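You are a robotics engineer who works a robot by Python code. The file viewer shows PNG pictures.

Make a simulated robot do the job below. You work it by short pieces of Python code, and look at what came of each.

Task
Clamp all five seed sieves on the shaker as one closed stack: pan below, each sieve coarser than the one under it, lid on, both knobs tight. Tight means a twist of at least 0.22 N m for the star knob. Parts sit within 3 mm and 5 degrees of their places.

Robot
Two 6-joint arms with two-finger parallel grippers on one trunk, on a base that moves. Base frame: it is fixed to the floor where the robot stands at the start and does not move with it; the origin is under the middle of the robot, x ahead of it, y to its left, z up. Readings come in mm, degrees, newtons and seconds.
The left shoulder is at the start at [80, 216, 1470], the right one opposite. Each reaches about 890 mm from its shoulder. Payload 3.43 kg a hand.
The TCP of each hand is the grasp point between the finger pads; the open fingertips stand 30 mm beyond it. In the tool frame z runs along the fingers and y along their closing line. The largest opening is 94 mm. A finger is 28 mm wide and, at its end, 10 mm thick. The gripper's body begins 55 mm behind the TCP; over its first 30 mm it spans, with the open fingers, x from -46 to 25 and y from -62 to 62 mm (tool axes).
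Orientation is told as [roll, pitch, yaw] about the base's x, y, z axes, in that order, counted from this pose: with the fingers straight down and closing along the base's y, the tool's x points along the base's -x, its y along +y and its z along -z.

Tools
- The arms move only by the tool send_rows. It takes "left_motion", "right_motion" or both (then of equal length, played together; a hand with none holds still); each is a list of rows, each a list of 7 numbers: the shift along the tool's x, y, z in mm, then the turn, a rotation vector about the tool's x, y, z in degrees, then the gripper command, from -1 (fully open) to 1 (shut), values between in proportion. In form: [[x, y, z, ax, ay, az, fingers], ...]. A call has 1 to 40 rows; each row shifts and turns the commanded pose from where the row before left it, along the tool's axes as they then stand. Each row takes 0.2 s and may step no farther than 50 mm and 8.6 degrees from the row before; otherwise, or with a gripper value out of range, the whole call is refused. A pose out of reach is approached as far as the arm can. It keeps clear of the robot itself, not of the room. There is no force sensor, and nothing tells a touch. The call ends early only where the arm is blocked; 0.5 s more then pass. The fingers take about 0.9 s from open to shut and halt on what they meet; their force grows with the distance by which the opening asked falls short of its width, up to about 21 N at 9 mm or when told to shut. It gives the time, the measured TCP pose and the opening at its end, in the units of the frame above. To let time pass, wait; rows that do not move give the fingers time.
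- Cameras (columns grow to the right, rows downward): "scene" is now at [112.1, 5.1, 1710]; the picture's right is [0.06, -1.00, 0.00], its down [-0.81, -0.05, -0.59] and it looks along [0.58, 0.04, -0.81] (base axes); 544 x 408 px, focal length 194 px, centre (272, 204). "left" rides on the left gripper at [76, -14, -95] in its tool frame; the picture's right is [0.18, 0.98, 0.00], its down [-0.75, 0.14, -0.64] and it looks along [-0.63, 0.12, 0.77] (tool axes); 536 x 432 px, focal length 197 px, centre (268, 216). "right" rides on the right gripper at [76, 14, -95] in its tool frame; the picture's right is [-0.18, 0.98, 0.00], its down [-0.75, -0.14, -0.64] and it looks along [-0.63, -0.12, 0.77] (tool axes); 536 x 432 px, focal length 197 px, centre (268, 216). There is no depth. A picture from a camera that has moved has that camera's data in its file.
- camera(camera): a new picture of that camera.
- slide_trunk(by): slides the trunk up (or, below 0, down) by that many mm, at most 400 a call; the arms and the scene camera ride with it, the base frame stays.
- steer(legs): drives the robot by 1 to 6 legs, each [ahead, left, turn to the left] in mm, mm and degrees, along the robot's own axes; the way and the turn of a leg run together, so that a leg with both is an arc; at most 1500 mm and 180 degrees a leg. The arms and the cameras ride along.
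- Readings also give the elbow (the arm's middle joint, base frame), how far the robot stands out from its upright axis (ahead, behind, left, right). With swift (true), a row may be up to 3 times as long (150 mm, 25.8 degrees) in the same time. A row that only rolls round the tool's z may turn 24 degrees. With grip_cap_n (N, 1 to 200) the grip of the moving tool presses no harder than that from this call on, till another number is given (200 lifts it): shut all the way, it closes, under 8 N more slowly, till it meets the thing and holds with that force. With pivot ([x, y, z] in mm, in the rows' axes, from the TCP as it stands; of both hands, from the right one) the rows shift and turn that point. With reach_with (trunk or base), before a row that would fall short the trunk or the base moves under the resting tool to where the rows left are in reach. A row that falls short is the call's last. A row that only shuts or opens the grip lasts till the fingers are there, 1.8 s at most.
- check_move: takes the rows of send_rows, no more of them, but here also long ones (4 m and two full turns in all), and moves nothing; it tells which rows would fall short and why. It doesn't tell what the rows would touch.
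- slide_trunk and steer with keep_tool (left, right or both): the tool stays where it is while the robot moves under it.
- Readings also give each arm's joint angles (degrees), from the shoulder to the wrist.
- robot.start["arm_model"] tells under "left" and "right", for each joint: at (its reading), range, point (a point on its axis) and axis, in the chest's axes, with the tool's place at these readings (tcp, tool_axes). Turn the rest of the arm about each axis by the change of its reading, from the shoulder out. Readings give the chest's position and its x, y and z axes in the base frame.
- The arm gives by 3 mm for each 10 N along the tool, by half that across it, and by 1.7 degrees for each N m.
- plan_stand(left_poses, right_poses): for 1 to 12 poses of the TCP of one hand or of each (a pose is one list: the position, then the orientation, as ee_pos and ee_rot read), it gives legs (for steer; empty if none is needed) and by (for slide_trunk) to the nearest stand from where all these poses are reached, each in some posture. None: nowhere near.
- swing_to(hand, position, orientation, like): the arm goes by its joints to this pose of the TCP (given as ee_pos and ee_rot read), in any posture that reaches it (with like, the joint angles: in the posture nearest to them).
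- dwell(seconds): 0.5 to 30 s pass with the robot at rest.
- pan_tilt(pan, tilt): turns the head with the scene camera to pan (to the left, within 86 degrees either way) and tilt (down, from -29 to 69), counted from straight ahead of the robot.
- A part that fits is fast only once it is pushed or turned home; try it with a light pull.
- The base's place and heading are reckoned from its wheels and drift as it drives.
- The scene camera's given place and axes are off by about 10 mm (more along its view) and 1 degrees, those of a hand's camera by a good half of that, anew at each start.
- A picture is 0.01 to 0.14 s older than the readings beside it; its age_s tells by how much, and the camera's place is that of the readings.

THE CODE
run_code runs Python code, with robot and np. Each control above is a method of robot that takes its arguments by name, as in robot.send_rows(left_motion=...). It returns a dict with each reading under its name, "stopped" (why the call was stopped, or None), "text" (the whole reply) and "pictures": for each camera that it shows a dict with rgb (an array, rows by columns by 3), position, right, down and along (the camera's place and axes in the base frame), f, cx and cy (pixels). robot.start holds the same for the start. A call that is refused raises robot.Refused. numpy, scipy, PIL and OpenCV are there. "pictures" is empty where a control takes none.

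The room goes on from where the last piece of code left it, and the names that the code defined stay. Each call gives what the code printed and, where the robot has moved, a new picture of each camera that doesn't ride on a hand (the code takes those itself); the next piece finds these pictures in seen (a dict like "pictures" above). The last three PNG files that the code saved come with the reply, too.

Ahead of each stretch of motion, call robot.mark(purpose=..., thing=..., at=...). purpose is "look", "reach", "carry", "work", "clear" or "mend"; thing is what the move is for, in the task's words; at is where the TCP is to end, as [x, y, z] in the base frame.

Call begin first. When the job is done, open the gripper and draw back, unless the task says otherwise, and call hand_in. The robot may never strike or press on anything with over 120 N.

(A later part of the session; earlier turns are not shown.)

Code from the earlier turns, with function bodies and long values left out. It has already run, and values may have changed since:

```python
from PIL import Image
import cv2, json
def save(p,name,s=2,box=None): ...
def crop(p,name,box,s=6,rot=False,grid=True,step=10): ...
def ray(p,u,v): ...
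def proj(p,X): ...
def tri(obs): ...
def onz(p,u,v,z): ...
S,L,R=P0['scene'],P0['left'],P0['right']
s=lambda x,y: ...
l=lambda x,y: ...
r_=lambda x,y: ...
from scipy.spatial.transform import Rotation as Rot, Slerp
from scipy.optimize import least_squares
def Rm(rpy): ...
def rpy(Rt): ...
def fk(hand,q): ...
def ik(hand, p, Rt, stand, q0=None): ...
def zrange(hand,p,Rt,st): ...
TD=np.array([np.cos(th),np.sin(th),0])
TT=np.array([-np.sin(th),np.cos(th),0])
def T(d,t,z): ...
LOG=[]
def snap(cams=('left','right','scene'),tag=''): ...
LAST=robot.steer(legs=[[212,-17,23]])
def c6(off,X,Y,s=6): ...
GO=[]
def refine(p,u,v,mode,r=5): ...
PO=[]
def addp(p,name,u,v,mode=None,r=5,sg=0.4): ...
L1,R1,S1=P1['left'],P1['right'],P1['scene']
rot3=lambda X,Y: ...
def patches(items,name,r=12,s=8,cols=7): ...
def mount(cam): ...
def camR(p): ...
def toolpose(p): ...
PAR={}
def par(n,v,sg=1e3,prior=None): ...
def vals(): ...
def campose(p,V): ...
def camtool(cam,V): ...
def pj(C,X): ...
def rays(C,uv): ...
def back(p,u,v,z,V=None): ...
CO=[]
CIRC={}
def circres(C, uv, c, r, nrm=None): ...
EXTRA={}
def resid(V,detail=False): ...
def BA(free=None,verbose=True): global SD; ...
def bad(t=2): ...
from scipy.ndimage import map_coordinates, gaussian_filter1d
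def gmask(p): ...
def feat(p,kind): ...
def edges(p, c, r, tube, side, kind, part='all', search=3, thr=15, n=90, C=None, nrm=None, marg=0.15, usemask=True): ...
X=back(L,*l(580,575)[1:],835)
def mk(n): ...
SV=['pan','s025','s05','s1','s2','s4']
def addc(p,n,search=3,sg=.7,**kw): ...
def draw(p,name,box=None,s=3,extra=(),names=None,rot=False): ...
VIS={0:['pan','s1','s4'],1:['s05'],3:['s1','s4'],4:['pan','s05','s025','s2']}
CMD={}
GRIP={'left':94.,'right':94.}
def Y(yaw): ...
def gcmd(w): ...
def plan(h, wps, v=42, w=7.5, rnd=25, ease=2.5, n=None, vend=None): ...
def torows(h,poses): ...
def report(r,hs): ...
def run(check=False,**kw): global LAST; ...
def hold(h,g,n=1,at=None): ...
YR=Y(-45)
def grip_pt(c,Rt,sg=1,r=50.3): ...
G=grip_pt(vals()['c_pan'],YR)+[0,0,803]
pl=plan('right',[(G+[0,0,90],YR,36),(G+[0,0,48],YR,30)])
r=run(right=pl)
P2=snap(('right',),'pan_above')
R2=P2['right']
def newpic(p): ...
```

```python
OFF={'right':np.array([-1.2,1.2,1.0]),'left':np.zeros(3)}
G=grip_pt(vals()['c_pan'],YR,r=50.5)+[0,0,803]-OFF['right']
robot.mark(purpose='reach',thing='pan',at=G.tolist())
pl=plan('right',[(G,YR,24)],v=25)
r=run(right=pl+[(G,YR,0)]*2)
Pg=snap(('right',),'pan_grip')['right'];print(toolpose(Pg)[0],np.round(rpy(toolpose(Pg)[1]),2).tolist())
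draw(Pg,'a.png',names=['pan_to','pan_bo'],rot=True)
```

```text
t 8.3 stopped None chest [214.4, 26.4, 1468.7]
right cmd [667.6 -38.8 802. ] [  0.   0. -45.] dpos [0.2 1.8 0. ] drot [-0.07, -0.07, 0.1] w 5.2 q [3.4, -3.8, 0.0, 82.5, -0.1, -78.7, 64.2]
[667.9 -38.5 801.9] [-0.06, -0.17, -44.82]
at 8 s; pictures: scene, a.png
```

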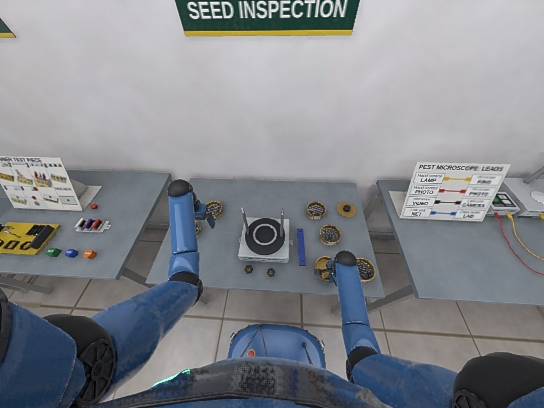

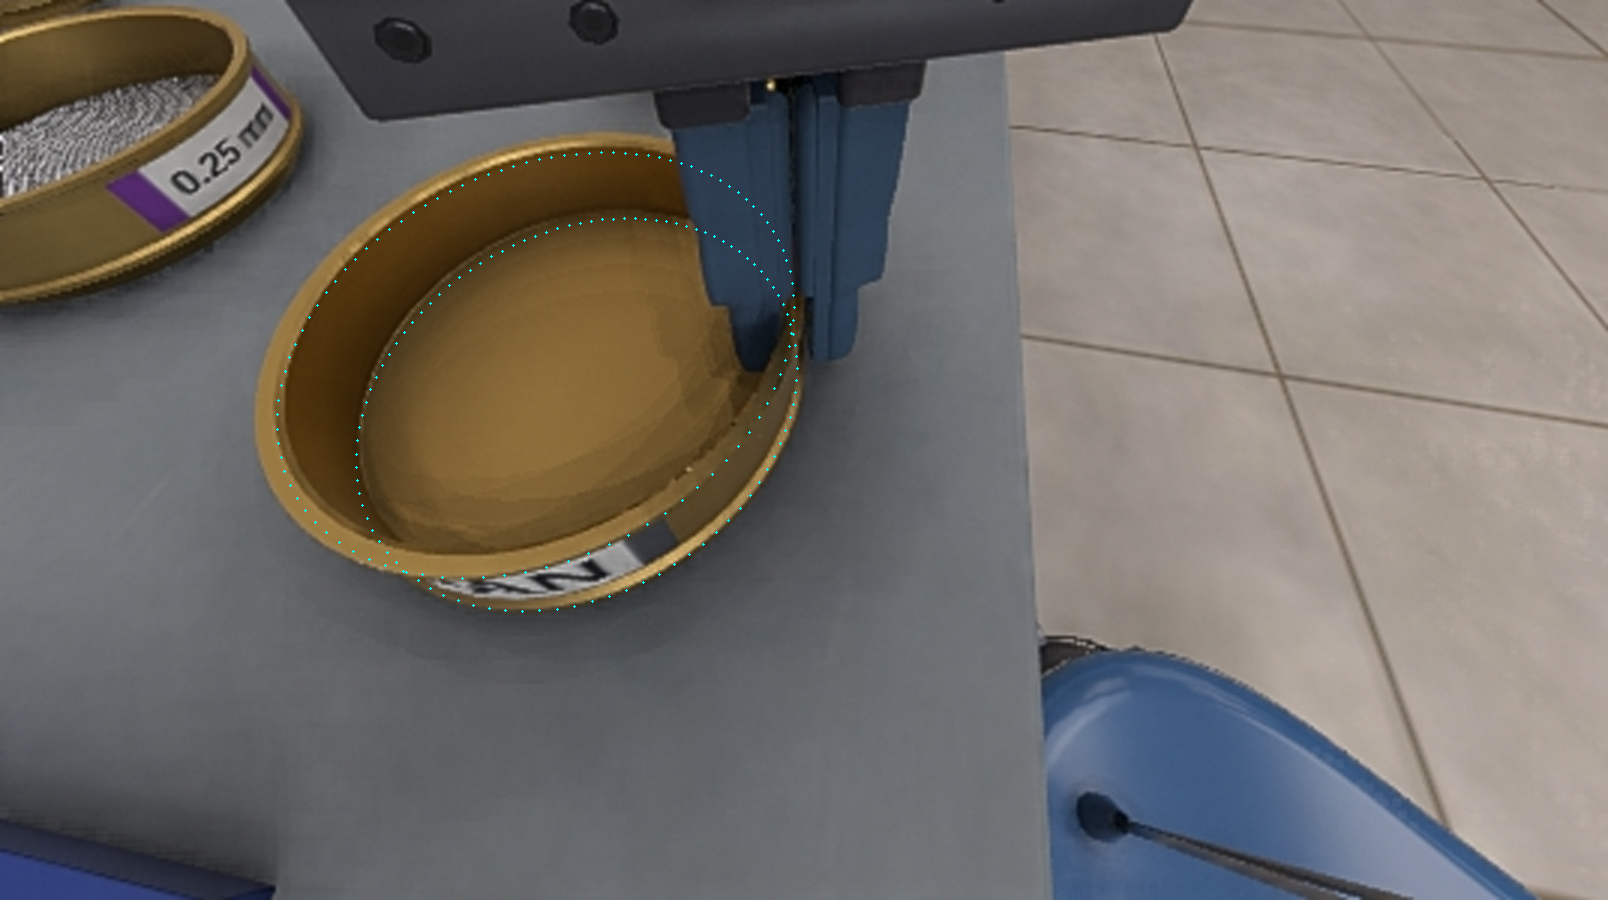

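```python
OFF={'right':np.array([-.6,.9,.4]),'left':np.zeros(3)}
def held(p,c0=None,show=None,r0=None,sr=(7,3,2),fixn=False):
    # pose of the held sieve's top rim in the tool frame
    V=vals();C=camtool(p['cam'],V);x=np.r_[[0,50.5,10] if c0 is None else c0,0,0] if (c0 is None or len(c0)==3) else np.array(c0,float)
    r,tb,zt,rb,zb=V['rim'];H=zt-zb
    def geo(x):
        n=np.array([x[3],x[4],-1.]);n/=np.linalg.norm(n);return x[:3],n
    for s_ in sr:
        c,n=geo(x)
        E=[(edges(p,c,r,2.6,1,'yel','far',s_,C=C,nrm=n,n=120),0,r,1),(edges(p,c-H*n,rb,2.6,1,'yel','near',s_,C=C,nrm=n,n=120),H,rb,1)]
        if 'pan' not in p['tag']: E.append((edges(p,c,r,-2.6,-1,'yel','near',s_,C=C,nrm=n,n=120),0,r,-1))
        def f(x):
            c,n=geo(x);o=[]
            for uv,dz,rr,sg in E:
                if len(uv): d,L_=circres(C,uv,c-dz*n,rr,n);o.append((d-sg*TUBE)*197/L_-sg*BIAS)
            return np.r_[np.concatenate(o),x[3:]*(1000 if fixn else 3)]
        o=least_squares(f,x,loss='soft_l1',f_scale=.7);x=o.x
    c,n=geo(x)
    print('held centre',c,'tilt deg',np.degrees(x[3:]),'rms',round(np.sqrt((o.fun**2).mean()),2),[len(e[0]) for e in E],'skirt',c-(H+5)*n)
    if show:
        s=3;im=cv2.resize(p['rgb'][:300],None,fx=s,fy=s,interpolation=cv2.INTER_CUBIC)
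        Q=Rot.align_vectors([n],[[0,0,1]])[0].as_matrix();a=np.linspace(0,2*np.pi,120);e=np.c_[np.cos(a),np.sin(a),0*a]@Q.T
        for X in (c+r*e,c-H*n+rb*e):
            for q in (pj(C,X)+.5)*s-.5: cv2.circle(im,(int(round(q[0])),int(round(q[1]))),1,(0,255,255),-1)
        for e_ in E:
            for q in (e_[0]+.5)*s-.5: cv2.circle(im,(int(round(q[0])),int(round(q[1]))),1,(255,0,0),-1)
        Image.fromarray(im[::-1,::-1]).save(show)
    return x
TUBE,BIAS=2.0,0.8
xg=held(Pg)
ring=vals()['ring'];rc=np.array([ring@TD,ring@TT]);print(rc)
def cpos(c,z,Rt=YR,off=(0,50.5)): return np.r_[c[:2],z]-off[0]*Rt[:,0]-off[1]*Rt[:,1]
H0=cpos(ring,915)-OFF['right']
pl=plan('right',[(CMD['right'][0]+[0,0,60],YR,0),(cpos(T(650,-180,0),925),YR,0),(cpos(T(665,-30,0),930),YR,0),(cpos(T(720,20,0),925),YR,0),(H0,YR,0)],rnd=50)
for q in pl: c=q[0]+50.5*YR[:,1];print(np.array([c@TD,c@TT,c[2]]),round(np.linalg.norm((c-vals()['p_rodR'])[:2])))
run(right=pl,check=True)
robot.mark(purpose='carry',thing='pan',at=(H0-[0,0,35]).tolist())
r=run(right=pl)
P3=snap(('right','left'),'pan_hover');R3=P3['right'];print(toolpose(R3)[0],np.round(rpy(toolpose(R3)[1]),2).tolist())
xh=held(R3,xg,show='b.png')
draw(R3,'a.png',names=['ring_o','ring_i'],rot=True,box=(0,0,536,432))
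draw(P3['left'],'c.png',names=['ring_o','ring_i'],rot=True,box=(0,0,268,260),s=4)
```

```text
held centre [-0.6 50.   7.6] tilt deg [-1.1  0.5] rms 0.12 [53, 26] skirt [ 0.1 49.7 38.4]
[777.8  22.2]
[ 646.2 -277.5  810.4] 253
[ 646.3 -276.   835.5] 252
[ 647.  -257.7  872.1] 236
[ 648.3 -223.8  896.6] 208
[ 650.1 -187.1  916.8] 179
[ 653.4 -146.4  925.6] 150
[ 657.5 -104.8  927.5] 127
[662.4 -63.2 928.8] 114
[676.7 -24.2 928.7] 106
[706.5   4.9 925.9] 96
[745.1  19.1 920.4] 85
[769.8  20.9 916.1] 82
[778.   21.2 914.6] 82
13 every row is in reach
t 11.3 stopped None chest [214.5, 26.5, 1468.7]
right cmd [672.2 287.8 914.6] [  0.   0. -45.] dpos [1.1 1.2 0.6] drot [-0.21, 0.21, 0.1] w 5.2 q [-32.0, 29.8, 0.0, 57.2, 0.0, -87.3, 99.7]
[673.6 289.3 913.7] [-0.28, -0.03, -44.9]
held centre [-0.2 49.8  7.7] tilt deg [-0.8  0.5] rms 0.19 [53, 26] skirt [ 0.3 49.5 38.6]
at 11 s; pictures: scene, b.png, a.png, c.png
```

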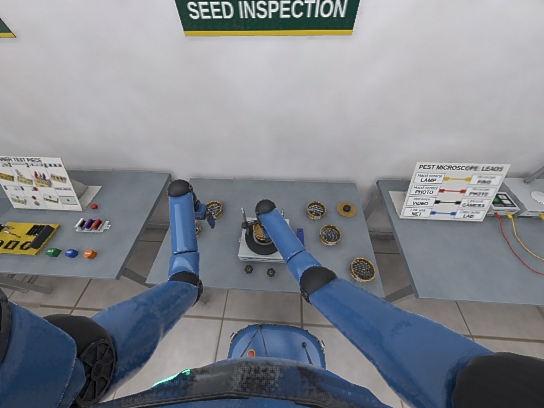

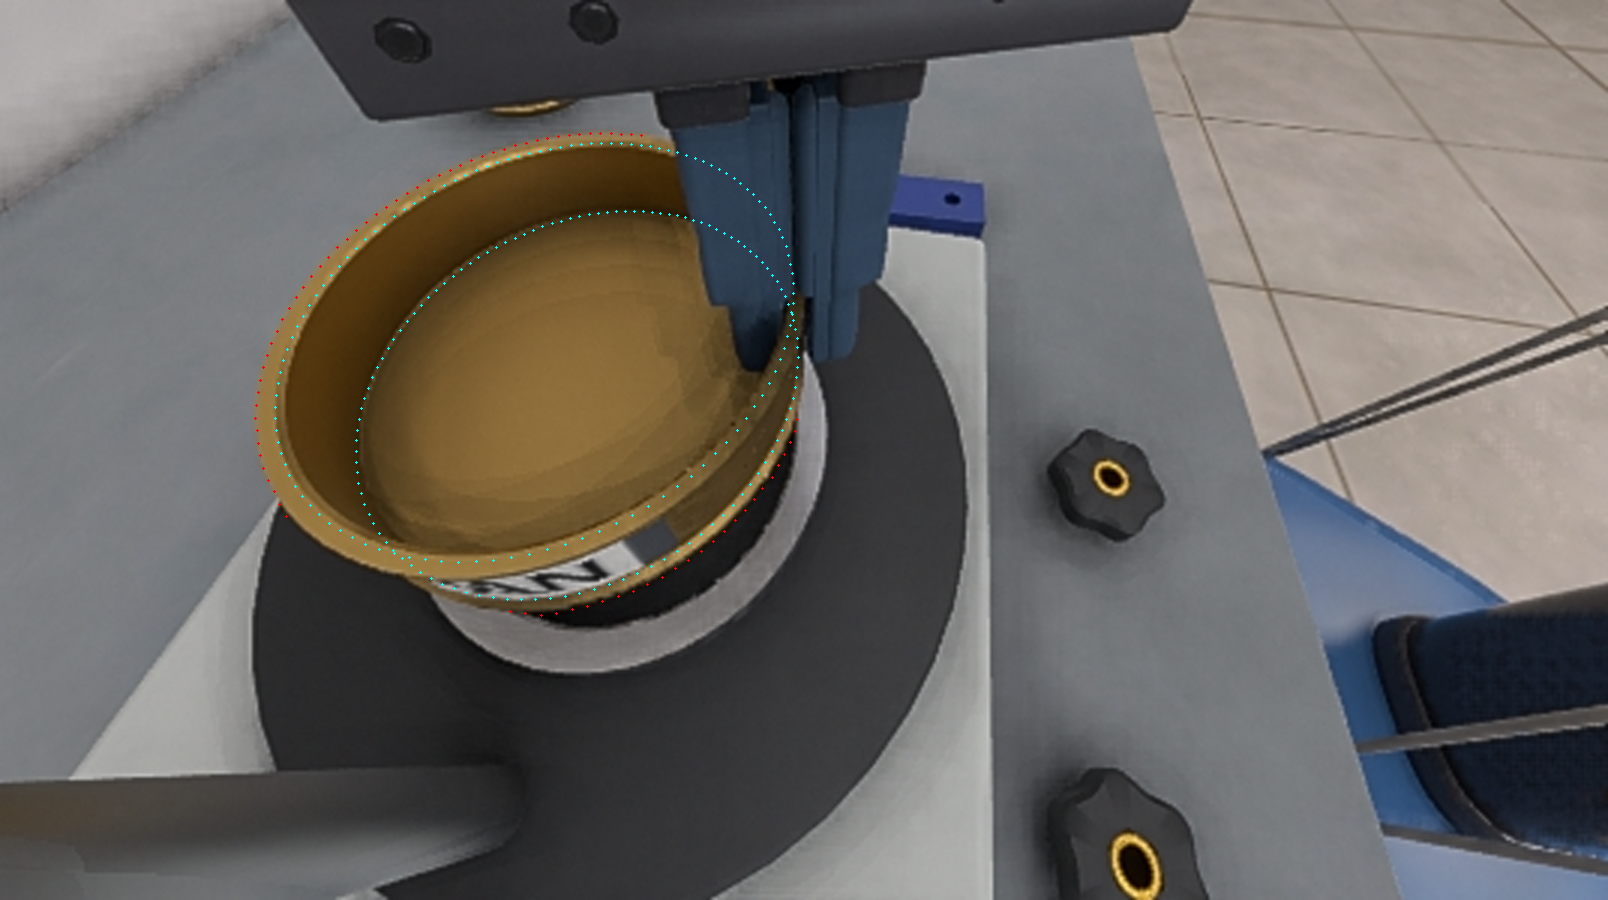

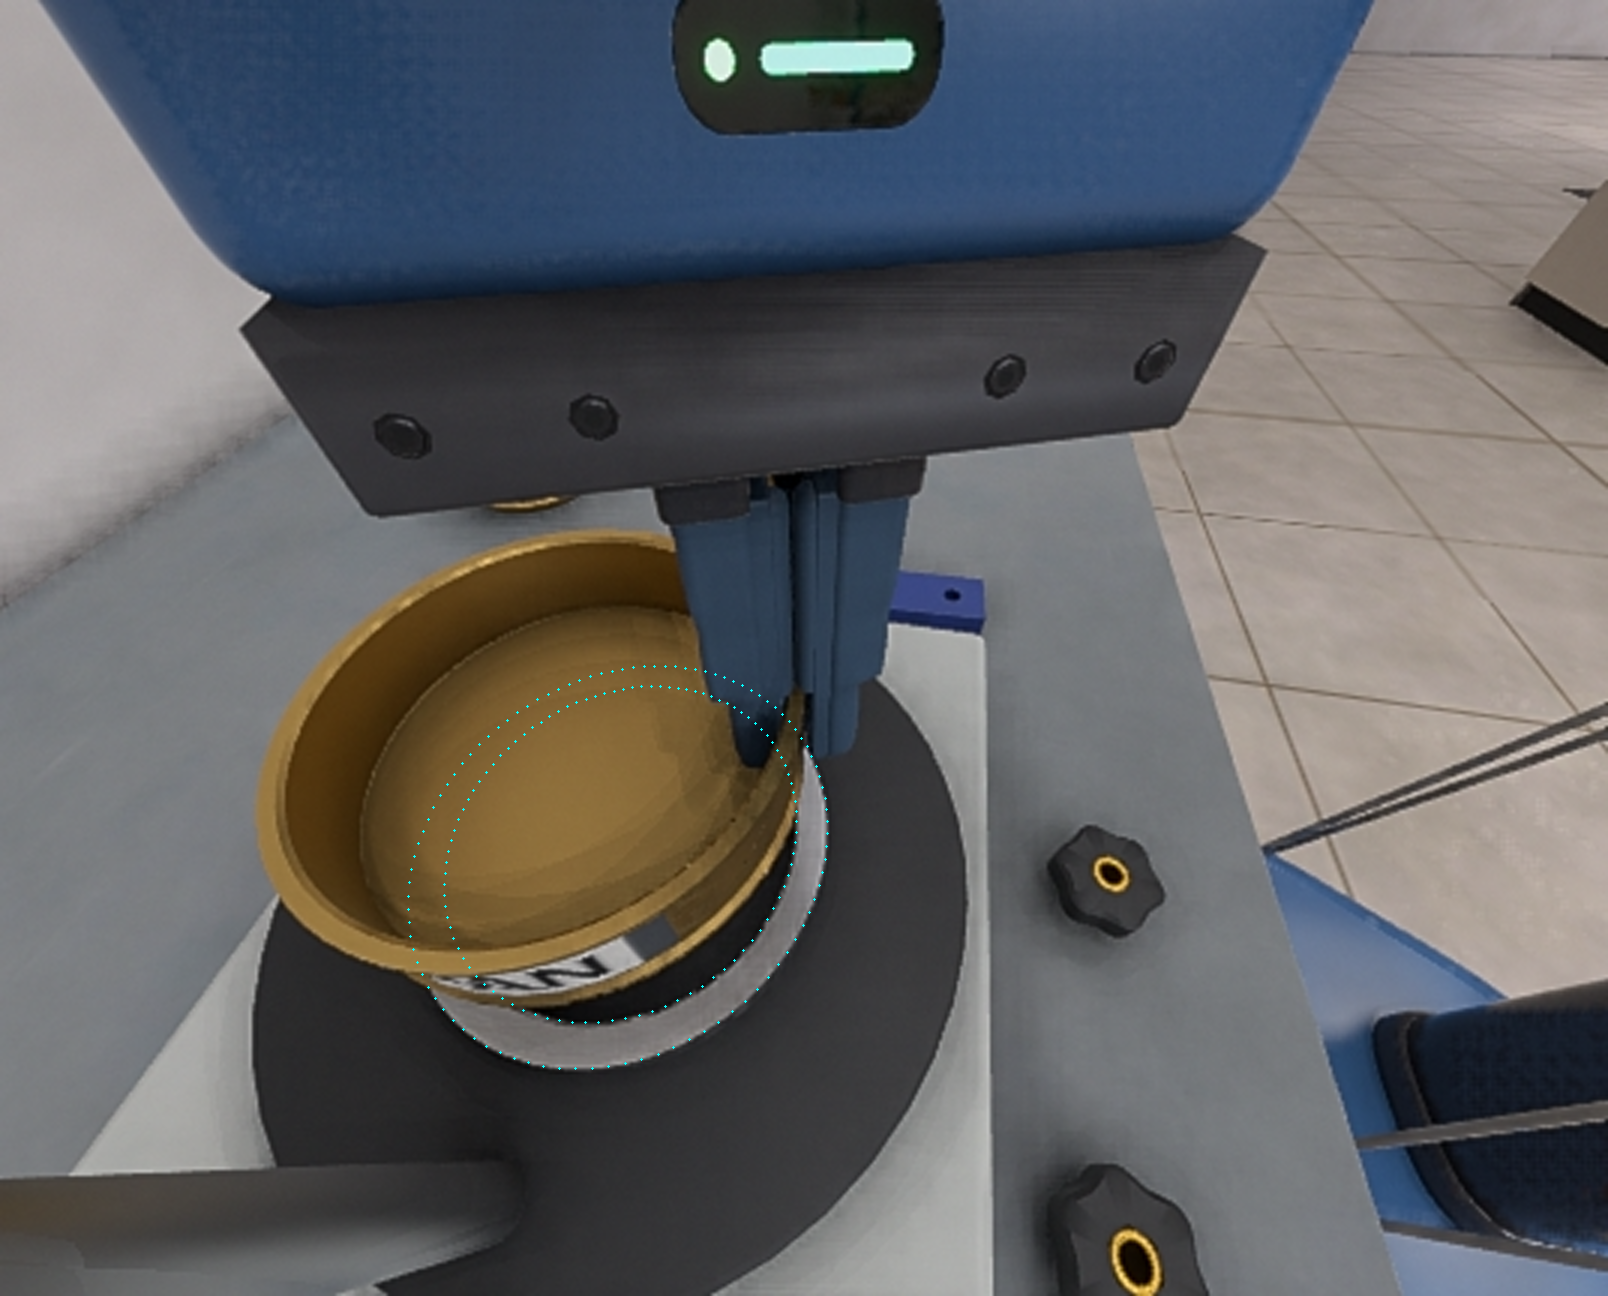

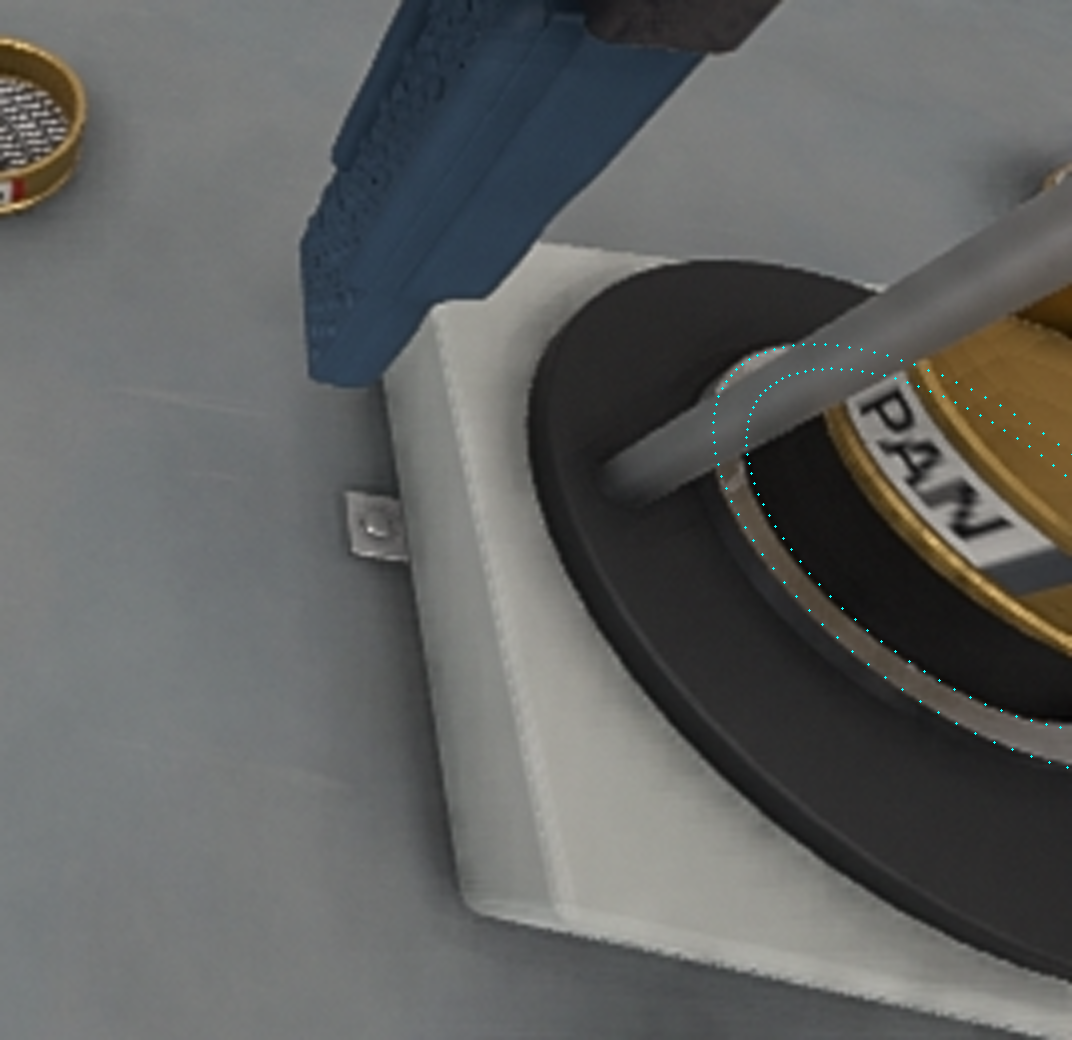

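```python
par('bias',[.8,.8],.5);par('tube',[2.],.5)
PAR['rim'][0][1]=2;PAR['rim'][1][1]=2;PAR['rim'][2][1]=.5
def resid(V,detail=False):
    out={};Cs={}
    def C(i):
        if i not in Cs: Cs[i]=campose(LOG[i],V)
        return Cs[i]
    CT={c:camtool(c,V) for c in ['left','right']}
    for c,k,sg,u,v,s_ in GO: out[('g',c,k,sg)]=(pj(CT[c],V['g_'+k]*[1,sg,1])[0]-[u,v])/s_
    for i,n,u,v,s_ in PO: out[('p',i,n)]=(pj(C(i),V['p_'+n])[0]-[u,v])/s_
    for i,n,uv,s_ in CO:
        c,r,tb=CIRC[n](V);d,L_=circres(C(i),uv,c,r);b=V['bias'][int(LOG[i]['cam']=='right')]*np.sign(tb)
        out[('c',i,n)]=((d-tb)*LOG[i]['f']/L_-b)/s_
    for k,fn in EXTRA.items(): out[('x',k)]=fn(V)
    if detail: return out
    return np.concatenate(list(out.values()))
del PAR['tube']
newpic(R3)
def autop(p,n,mode,r):
    u,v=pj(campose(p,vals()),vals()['p_'+n])[0];addp(p,n,u,v,mode,r);print(n,np.array(PO[-1][2:4])-[u,v])
autop(R3,'knR','brass',9);autop(R3,'knL','brass',13);autop(R3,'bh1','hole',5)
def addarc(p,n,keep,**kw):
    addc(p,n,**kw)
    if CO and CO[-1][0]==p['id'] and CO[-1][1]==n:
        i,n,uv,s_=CO.pop();uv=uv[keep(uv)]
        if len(uv)>3: CO.append((i,n,uv,s_))
keep=lambda uv:np.array([feat(R3,'yel')[int(v)-3:int(v)+4,int(u)-3:int(u)+4].max()<15 for u,v in uv])
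addarc(R3,'ring_o',keep,thr=50,search=2);addarc(R3,'ring_i',keep,thr=50,search=2,marg=-.1)
BA();bad(1.3)
TUBE,BIAS=vals()['rim'][1],vals()['bias'][1]
def intool(p,X):
    V=vals();C=campose(p,V);Ct=camtool(p['cam'],V);return Ct[1]@(C[1].T@(np.array(X)-C[0]))+Ct[0]
xg=held(Pg,xg);xh=held(R3,xh)
print('ring in tool',intool(R3,vals()['ring']))
draw(R3,'a.png',rot=True)
```

```text
knR [ 0.  -0.7]
knL [ 0.3 -1.2]
bh1 [-0.2 -0.4]
cost 365.5142137754076 1709
m_left [5.25, -3.96, 4.68, 0.06, 0.06, 0.47, 0.03, -0.1] +- [0.25, 0.55, 0.94, 0.13, 0.1, 0.07, 0.21, 0.14]
m_right [-3.52, -4.57, -1.47, -0.19, -0.14, 0.46, -0.07, -0.01] +- [0.27, 0.54, 0.98, 0.11, 0.1, 0.07, 0.22, 0.14]
m_scene [7.41, -5.99, 12.3, 0.57, -1.4, -0.01, -0.0, -0.01] +- [4.35, 4.83, 4.32, 0.28, 0.23, 0.19, 0.29, 0.29]
odo0 [0.89, 1.73, -0.23] +- [0.97, 1.32, 0.1]
g_pl [22.95, 47.03, -54.33] +- [0.87, 0.73, 0.97]
g_pu [23.05, 46.95, -73.15] +- [0.87, 0.73, 0.9]
g_s1 [23.58, 39.22, -63.08] +- [0.91, 0.65, 0.94]
g_s2 [23.57, 21.52, -63.09] +- [0.92, 0.37, 0.95]
g_tn [13.5, 47.41, 29.71] +- [0.27, 0.3, 0.69]
g_tf [-13.44, 47.33, 29.73] +- [0.28, 0.31, 0.69]
g_cc [14.43, 62.23, -52.62] +- [1.05, 0.98, 1.02]
p_tabL [655.55, 444.81, 761.52] +- [1.76, 1.02, 2.86]
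p_rodL [673.06, 398.61, 1061.17] +- [3.01, 2.43, 1.22]
p_bh2 [836.03, 181.96, 771.99] +- [1.31, 1.06, 1.32]
p_bh1 [687.73, 111.1, 772.02] +- [0.73, 0.64, 1.29]
p_rodR [738.37, 247.75, 1061.16] +- [1.71, 2.32, 1.19]
p_knL [536.97, 324.68, 779.54] +- [0.64, 0.58, 1.19]
p_tabR [757.94, 200.9, 761.5] +- [2.42, 2.27, 2.87]
p_cFR [707.07, -274.83, 755.58] +- [1.67, 2.43, 2.79]
p_cBR [1328.7, -3.31, 755.6] +- [8.31, 4.24, 2.81]
p_knR [571.52, 223.44, 779.59] +- [0.6, 0.57, 1.18]
p_cFL [266.29, 732.91, 755.6] +- [2.9, 4.44, 2.81]
p_cBL [893.16, 1007.49, 755.61] +- [4.74, 5.96, 2.81]
p_shR [738.3, 247.78, 1031.89] +- [1.71, 2.32, 1.32]
tz [755.6] +- [2.8]
c_pan [701.62, -1.67] +- [0.66, 0.57]
c_s05 [771.15, -152.56] +- [0.92, 0.93]
c_s025 [881.8, 34.73] +- [1.04, 0.7]
c_s2 [996.02, 152.77] +- [1.4, 0.93]
c_s1 [577.27, 716.68] +- [1.01, 1.05]
c_s4 [741.01, 685.99] +- [1.23, 1.06]
ring [707.24, 324.43, 842.03] +- [0.67, 0.47, 1.12]
rim [50.44, 3.16, 791.45, 50.18, 767.15] +- [0.17, 0.25, 1.23, 0.34, 1.24]
panz [0.0, -0.0] +- [0.01, 0.01]
ringr [58.42, 49.69] +- [0.18, 0.2]
pic0 [0.35, -0.02, -0.13, 0.01, -0.08, -0.01] +- [0.55, 0.55, 0.47, 0.06, 0.08, 0.09]
pic1 [-0.07, -0.05, 0.07, -0.03, -0.04, 0.0] +- [0.56, 0.56, 0.53, 0.08, 0.08, 0.08]
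pic3 [-0.11, -0.05, 0.36, -0.04, 0.05, 0.07] +- [0.51, 0.54, 0.47, 0.08, 0.08, 0.08]
pic4 [-0.65, -0.15, -0.36, 0.09, 0.1, -0.03] +- [0.46, 0.51, 0.41, 0.07, 0.08, 0.07]
pic6 [0.45, 0.25, -0.44, 0.05, -0.0, -0.03] +- [0.47, 0.49, 0.47, 0.08, 0.08, 0.08]
bias [0.43, 0.38] +- [0.1, 0.11]
pic8 [-0.07, -0.07, 0.49, -0.03, 0.0, 0.03] +- [0.45, 0.48, 0.48, 0.09, 0.09, 0.09]
('g', 'left', 'cc', 1) [0.2 1.9]
held centre [-0.6 49.8  9. ] tilt deg [-0.6 -0. ] rms 0.1 [38, 26] skirt [-0.3 49.8 38.3]
held centre [-0.3 49.5  9.2] tilt deg [-0.3 -0.1] rms 0.13 [38, 22] skirt [-0.1 49.6 38.5]
ring in tool [ 1.  49.1 71.9]
at 11 s; pictures: a.png
```

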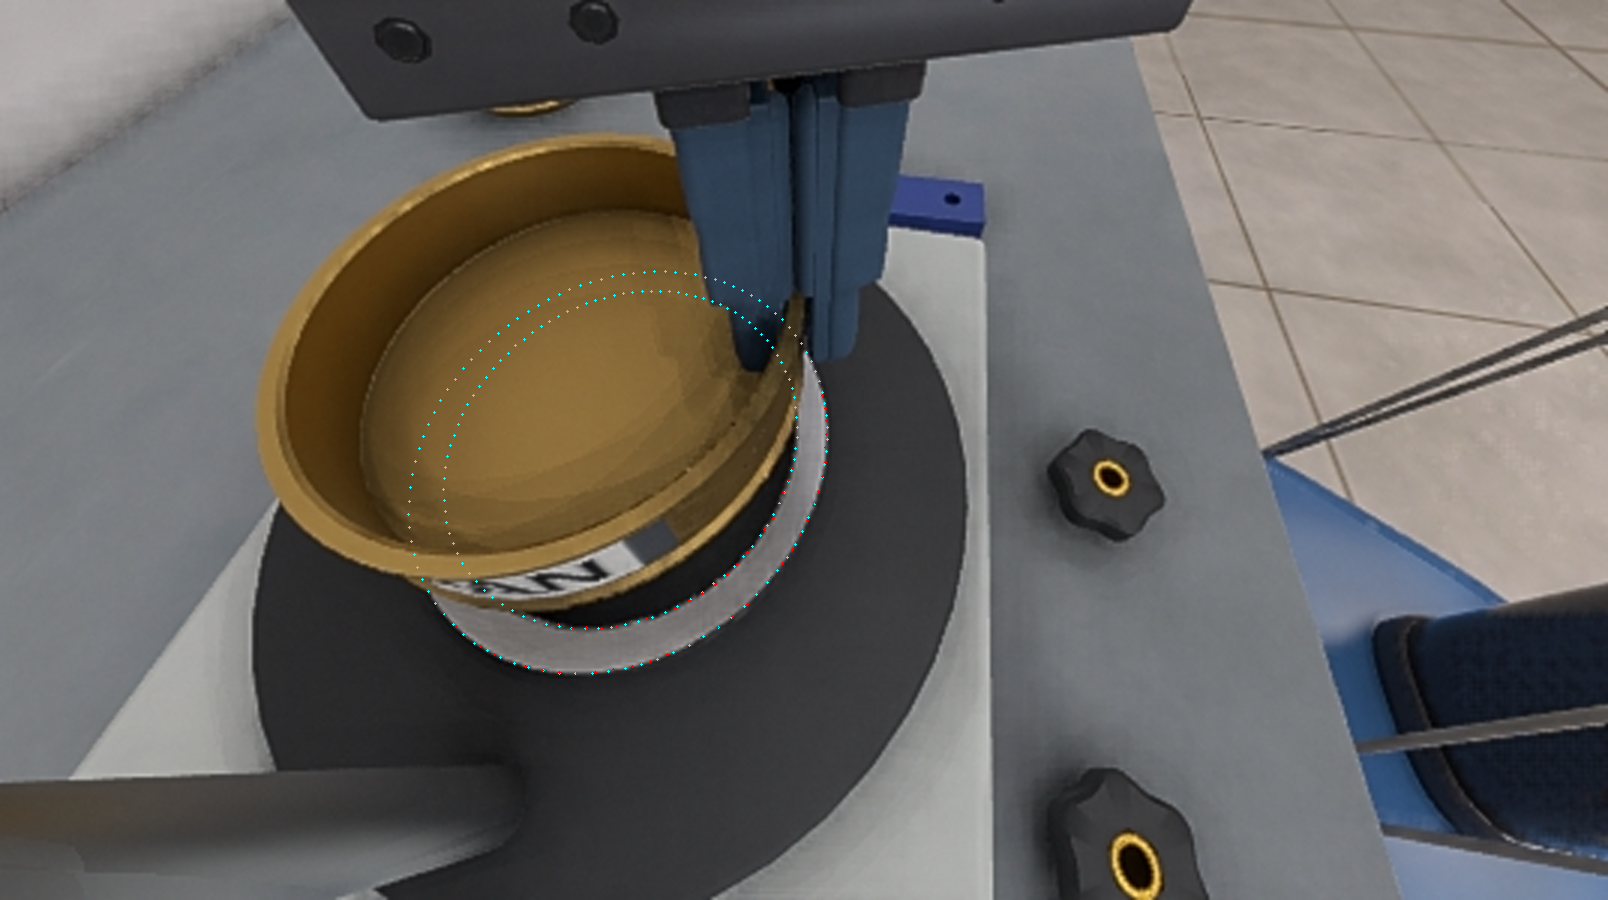

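```python
def rel(h,d): return CMD[h][0]+CMD[h][1]@np.array(d,float)
robot.mark(purpose='carry',thing='pan',at=rel('right',[1.1,-.5,36]).tolist())
r=run(right=plan('right',[(rel('right',[1.1,-.5,18]),YR,0),(rel('right',[1.1,-.5,36]),YR,0)],v=14,rnd=6,ease=1.5,vend=2.5))
P4=snap(('right','left'),'pan_set');R4=P4['right'];print(toolpose(R4)[0],np.round(rpy(toolpose(R4)[1]),2).tolist())
xs=held(R4,xh,show='b.png');print('ring in tool',intool(R4,vals()['ring']))
crop(P4['left'],'c.png',(0,60,150,220),7,rot=True)
```

```text
t 12.6 stopped None chest [214.6, 26.6, 1468.7]
right cmd [671.1 288.2 878.6] [  0.   0. -45.] dpos [-0.5  0.3  0.3] drot [-0.21, 0.21, 0.1] w 5.2 q [-32.3, 31.5, 0.0, 47.7, 0.0, -79.4, 99.9]
[670.2 287.  877.1] [-0.16, 0.01, -44.77]
held centre [-1.  49.8 10.1] tilt deg [-0.3 -0.5] rms 0.13 [33, 27] skirt [-0.9 50.  39.4]
ring in tool [ 0.  52.7 34.9]
at 13 s; pictures: scene, b.png, c.png
```

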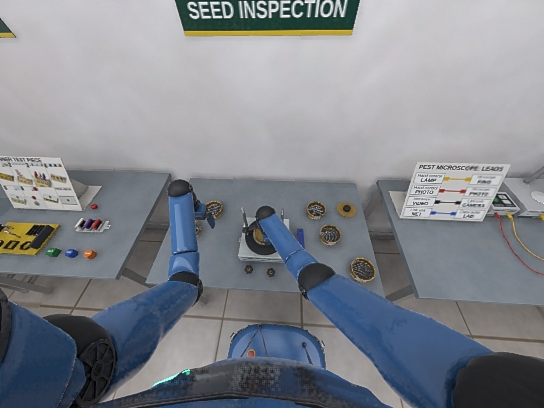

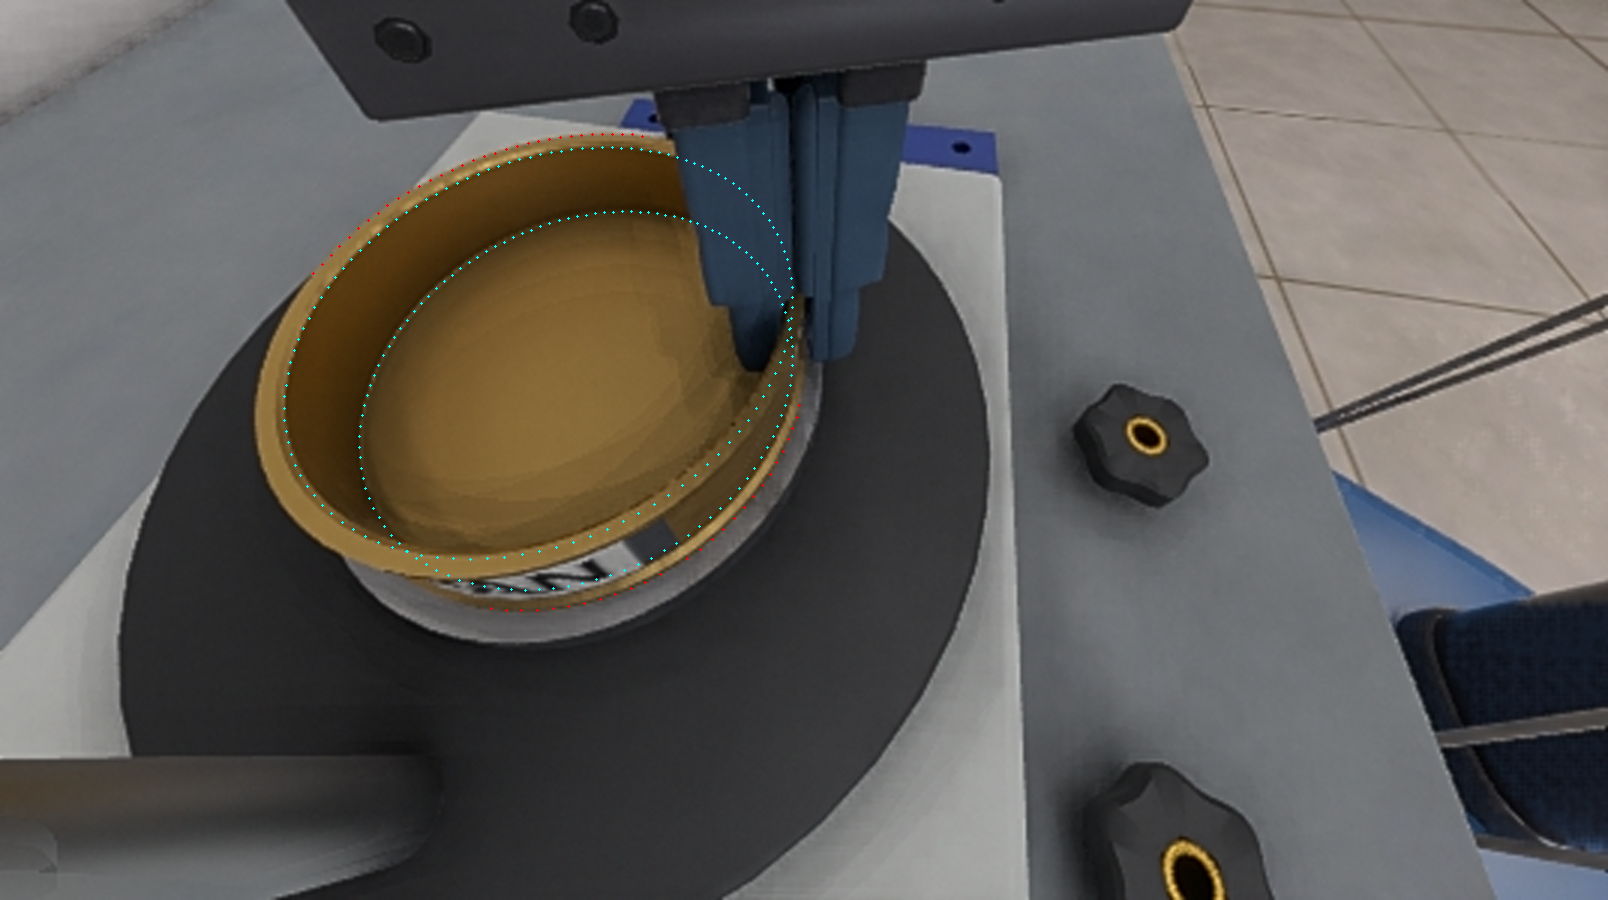

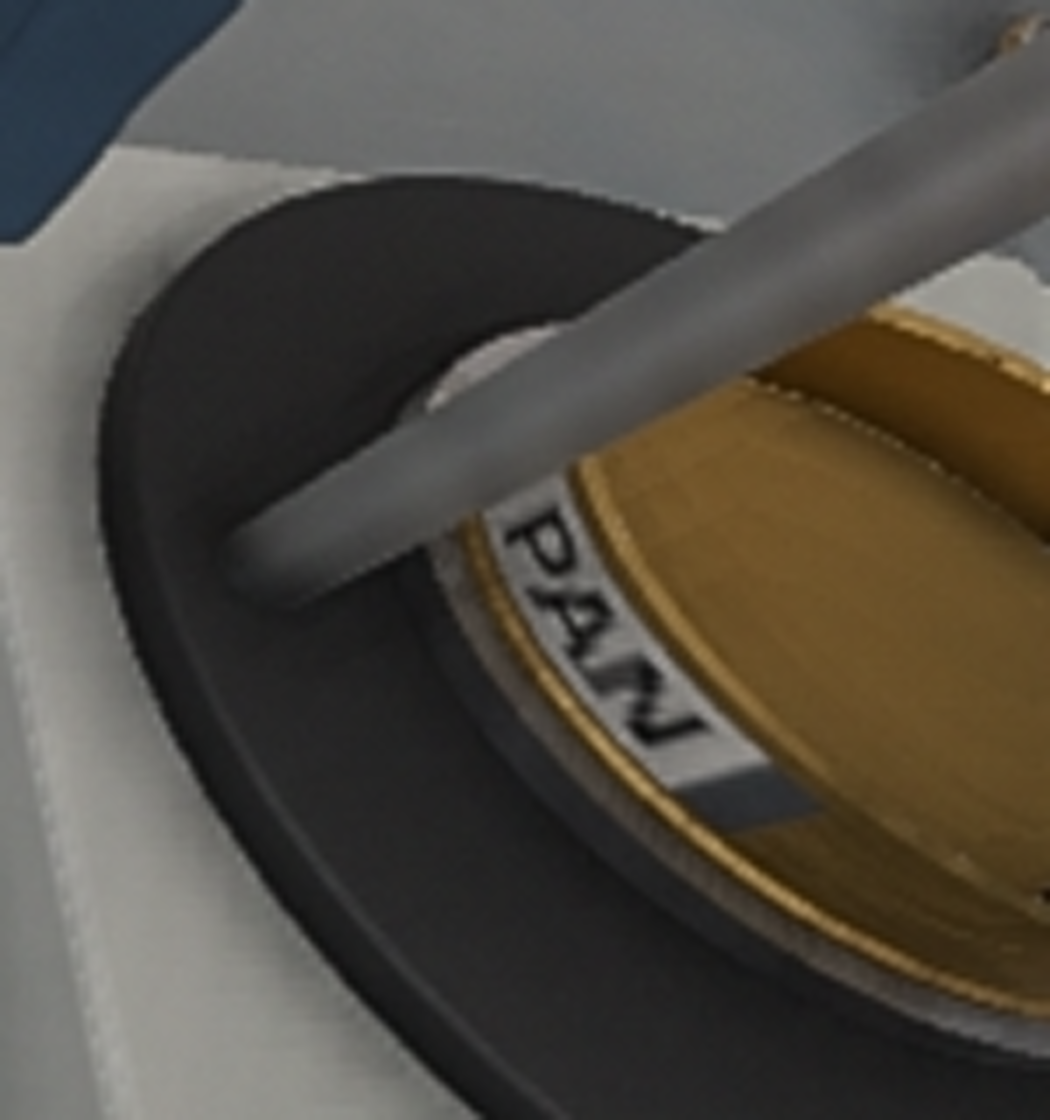

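```python
def newpic(p): par('pic%d'%p['id'],np.zeros(6),[1,1,1,.12,.12,.12])
for k in PAR:
    if k.startswith('pic'): PAR[k][2][:]=[1,1,1,.12,.12,.12]
newpic(R4)
autop(R4,'knR','brass',11);autop(R4,'bh1','hole',5)
def locate(p): BA(lambda k:k=='pic%d'%p['id'],verbose=False);print('pic corr',np.round(PAR['pic%d'%p['id']][0],2).tolist(),np.round(SD['pic%d'%p['id']],2).tolist())
locate(R4)
F4=feat(R4,'yel');keep=lambda uv:np.array([F4[int(v)-2:int(v)+3,int(u)-2:int(u)+3].max()<15 for u,v in uv])
addarc(R4,'ring_o',keep,thr=30,search=3)
locate(R4)
print('ring in tool',intool(R4,vals()['ring']), 'tcp true?',)
draw(R4,'a.png',rot=True)
print(np.abs(R4['rgb'][100:260,270:450].astype(float)-R3['rgb'][100:260,270:450]).mean())
Image.fromarray(cv2.resize((R4['rgb'][:300]//2+R3['rgb'][:300]//2),None,fx=3,fy=3,interpolation=cv2.INTER_CUBIC)[::-1,::-1]).save('b.png')
```

```text
knR [-0.5  0.8]
bh1 [-0.5 -0.2]
pic corr [0.16, 0.89, 0.15, 0.01, -0.04, 0.0] [0.53, 0.65, 0.74, 0.1, 0.11, 0.11]
pic corr [0.67, 2.11, 1.27, 0.0, -0.0, -0.01] [0.3, 0.32, 0.53, 0.1, 0.11, 0.08]
ring in tool [-1.  50.8 36.2] tcp true?
9.164270833333333
at 13 s; pictures: a.png, b.png
```

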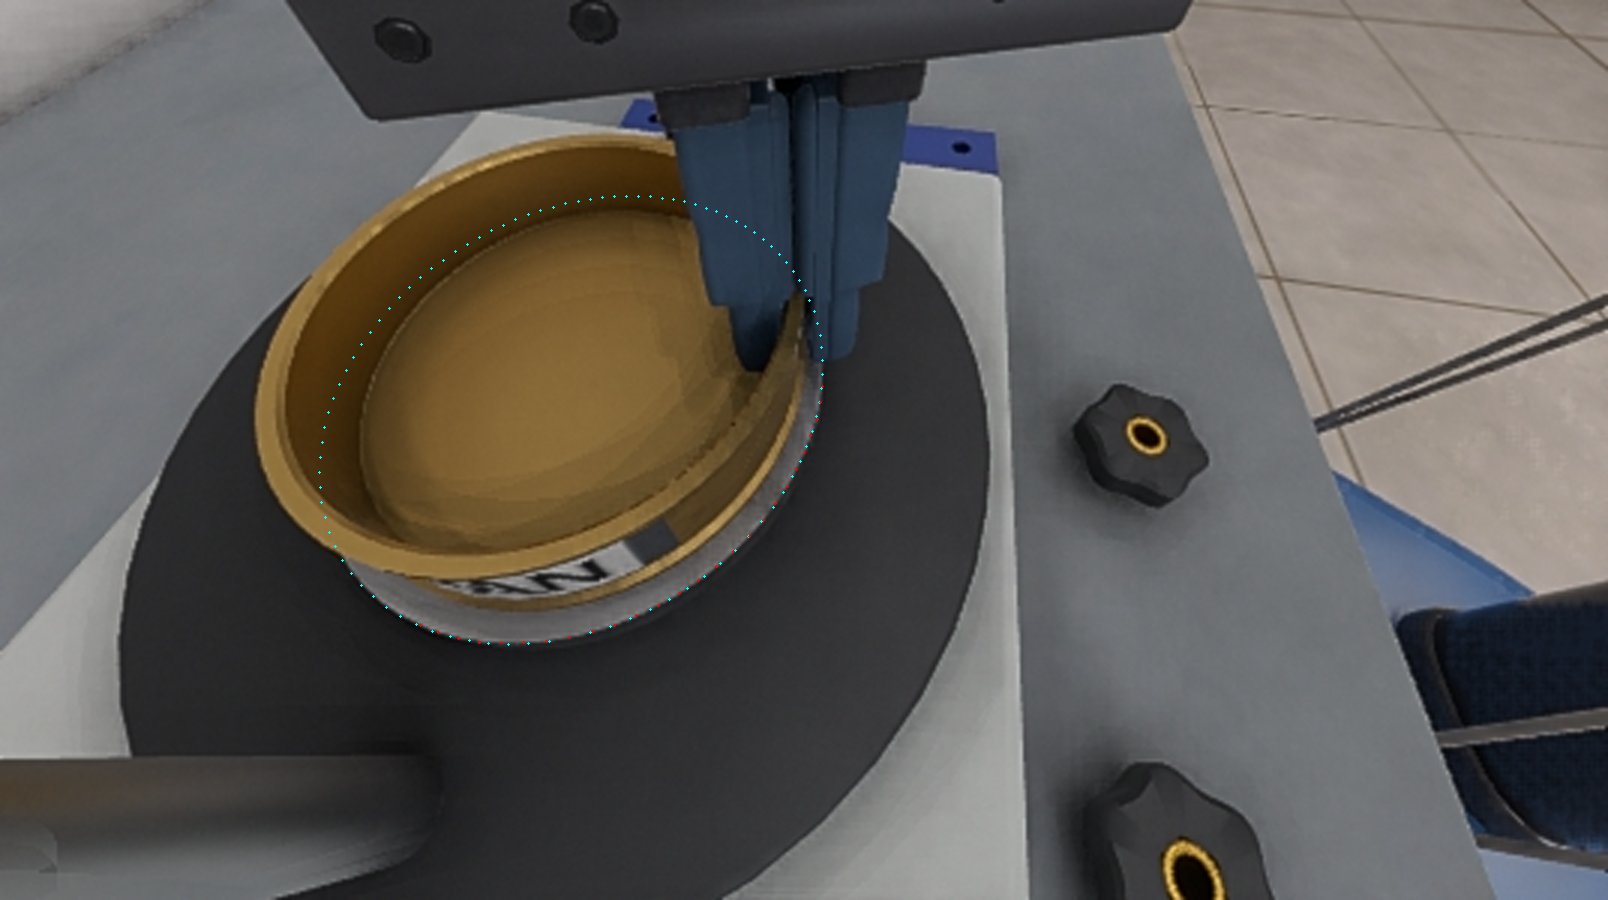

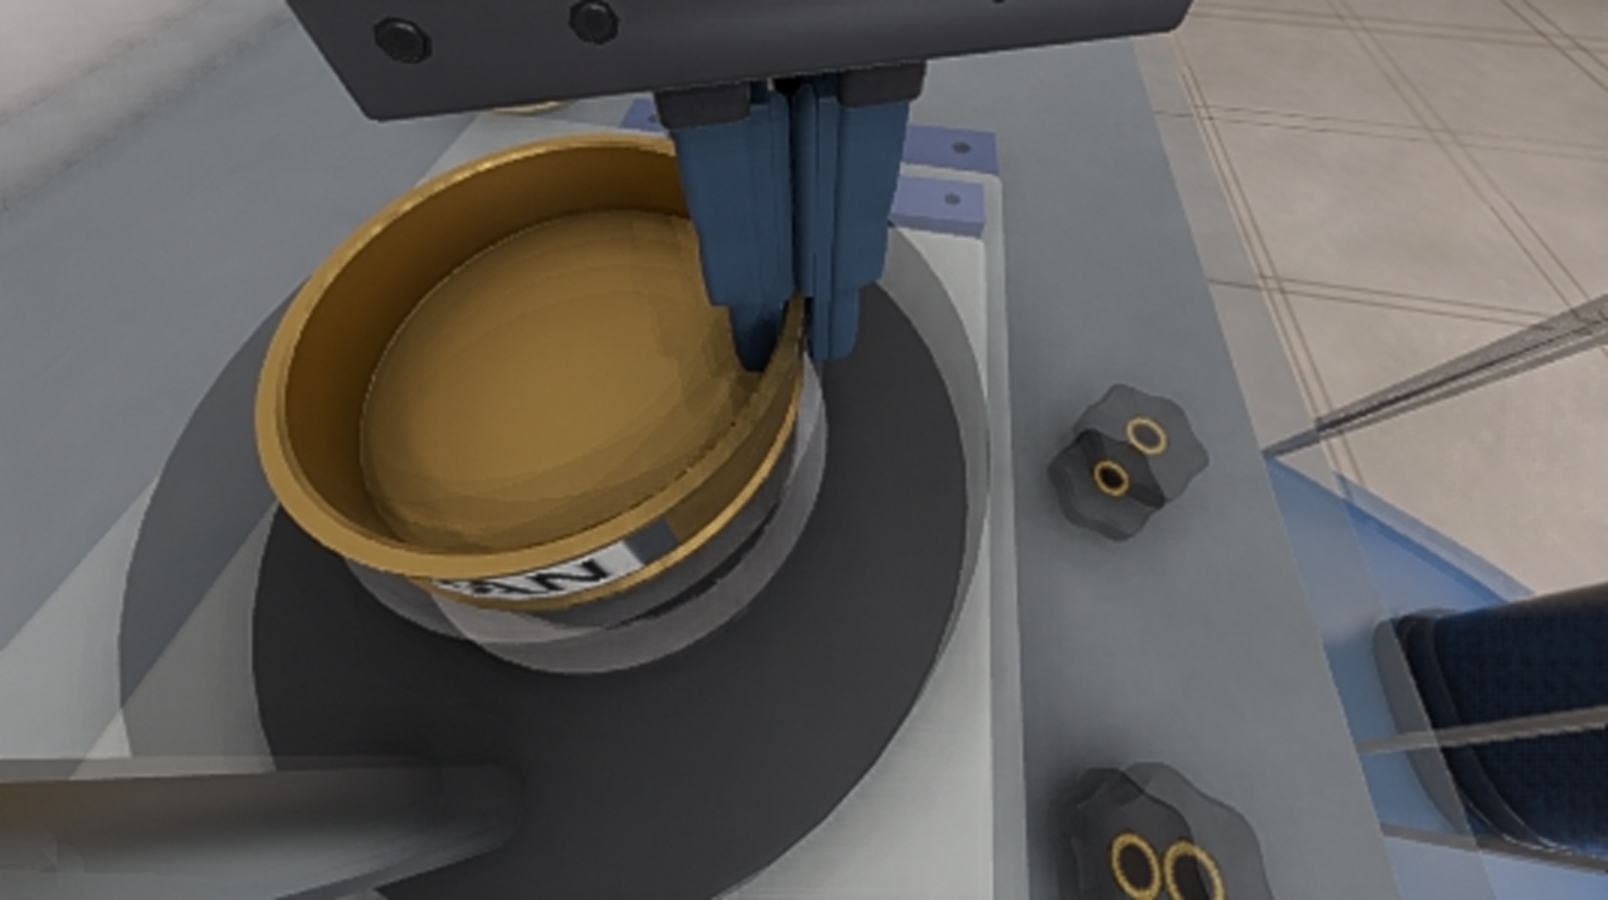

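```python
def boxd(P,lo,hi): return np.linalg.norm(np.maximum(0,np.maximum(np.array(lo)-P,P-np.array(hi))),axis=1)
def clear(h,poses,heldc=None,heldr=54):
    V=vals();zs=np.arange(835,1062,5.);rods=np.vstack([np.c_[np.tile(V['p_'+k][:2],(len(zs),1)),zs] for k in('rodR','rodL')]);best={}
    ps=[(CMD[h][0],CMD[h][1],GRIP[h])]+list(poses)
    for (p0,Ra,g),(p1,Rb,g1) in zip(ps[:-1],ps[1:]):
        for t in (.33,.67,1):
            p=p0+(p1-p0)*t;R_=Rot.from_rotvec(t*Rot.from_matrix(Rb@Ra.T).as_rotvec()).as_matrix()@Ra;P=(rods-p)@R_
            d=dict(body=boxd(P,(-46,-62,-85),(25,62,-55)).min(),upper=boxd(P,(-50,-55,-230),(50,55,-85)).min(),fing=boxd(P,(-14,-g1/2-18,-55),(14,g1/2+18,30)).min(),
                   cam=np.linalg.norm(P-mount(h)[0],axis=1).min()-30)
            if heldc is not None:
                m=(P[:,2]>0)&(P[:,2]<50)
                if m.any(): d['held']=np.linalg.norm(P[m,:2]-heldc,axis=1).min()-heldr
            for k,v in d.items(): best[k]=min(best.get(k,1e9),round(v-7))
    print('rod clearance',best)
OFF={'right':np.array([0,.9,.3]),'left':np.zeros(3)}
G=cpos(vals()['c_s025'],802.5,off=(0,49.8))-OFF['right']
p0=CMD['right'][0]
pl=hold('right',26)+plan('right',[(p0+[0,0,50],YR,26),(T(668,-5,935),YR,28),(T(660,-170,915),YR,30),(G+[0,0,85],YR,30),(G+[0,0,42],YR,30)],rnd=40)
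clear('right',pl);run(right=pl,check=True)
print(robot.check_move(right_motion=torows('right',pl+[(G,YR,30)]))['text'])
for h,p,Rt in [('right',G,YR)]: print(zrange(h,p,Rt,(214.6,26.5,22.7)))
```

```text
rod clearance {'body': 23, 'upper': 19, 'fing': 55, 'cam': 28}
16 every row is in reach
every row is in reach
(1230, 1470)
at 13 s; pictures: scene
```

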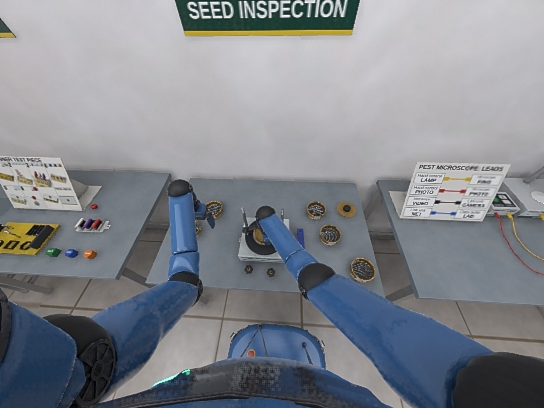

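```python
robot.mark(purpose='clear',thing='pan',at=(p0+[0,0,50]).tolist())
run(right=hold('right',26))
robot.mark(purpose='reach',thing='0.25 mm sieve',at=G.tolist())
pl=plan('right',[(p0+[0,0,50],YR,26),(T(668,-5,935),YR,28),(T(660,-170,915),YR,30),(G+[0,0,95],YR,30),(G,YR,26)],rnd=40,vend=4)
clear('right',pl);print([np.round(q[0]-G) for q in pl[-6:]])
run(right=pl+[(G,YR,0)])
P5=snap(('right','left'),'s025_grip');R5=P5['right'];print(toolpose(R5)[0],np.round(rpy(toolpose(R5)[1]),2).tolist())
xg=held(R5,xh,show='b.png')
crop(P5['left'],'c.png',(0,60,150,220),7,rot=True)
```

```text
t 13.4 stopped None chest [214.4, 26.5, 1468.7]
right cmd [671.1 288.2 878.6] [  0.   0. -45.] dpos [-0.3  0.7  0.6] drot [-0.28, 0.14, 0.1] w 26.1 q [-32.3, 31.6, 0.0, 47.5, 0.0, -79.4, 99.9]
rod clearance {'body': 23, 'upper': 19, 'fing': 55, 'cam': 28}
[array([-29.,  17.,  98.]), array([-2.,  1., 78.]), array([-0.,  0., 44.]), array([-0.,  0., 20.]), array([0., 0., 5.]), array([0., 0., 0.])]
t 17.6 stopped None chest [214.6, 26.4, 1468.7]
right cmd [846.6  -1.4 802.2] [  0.   0. -45.] dpos [-1.   3.3 -0.4] drot [0.14, 0.0, 0.2] w 4.9 q [6.2, 34.6, 0.0, 26.7, 0.1, -61.3, 61.5]
[845.5   1.  801.6] [-0.11, 0.14, -44.88]
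held centre [-1.6 50.2 11.5] tilt deg [ 2.1 -0.7] rms 0.34 [37, 23, 19] skirt [-2.7 50.5 40.8]
at 18 s; pictures: scene, b.png, c.png
```

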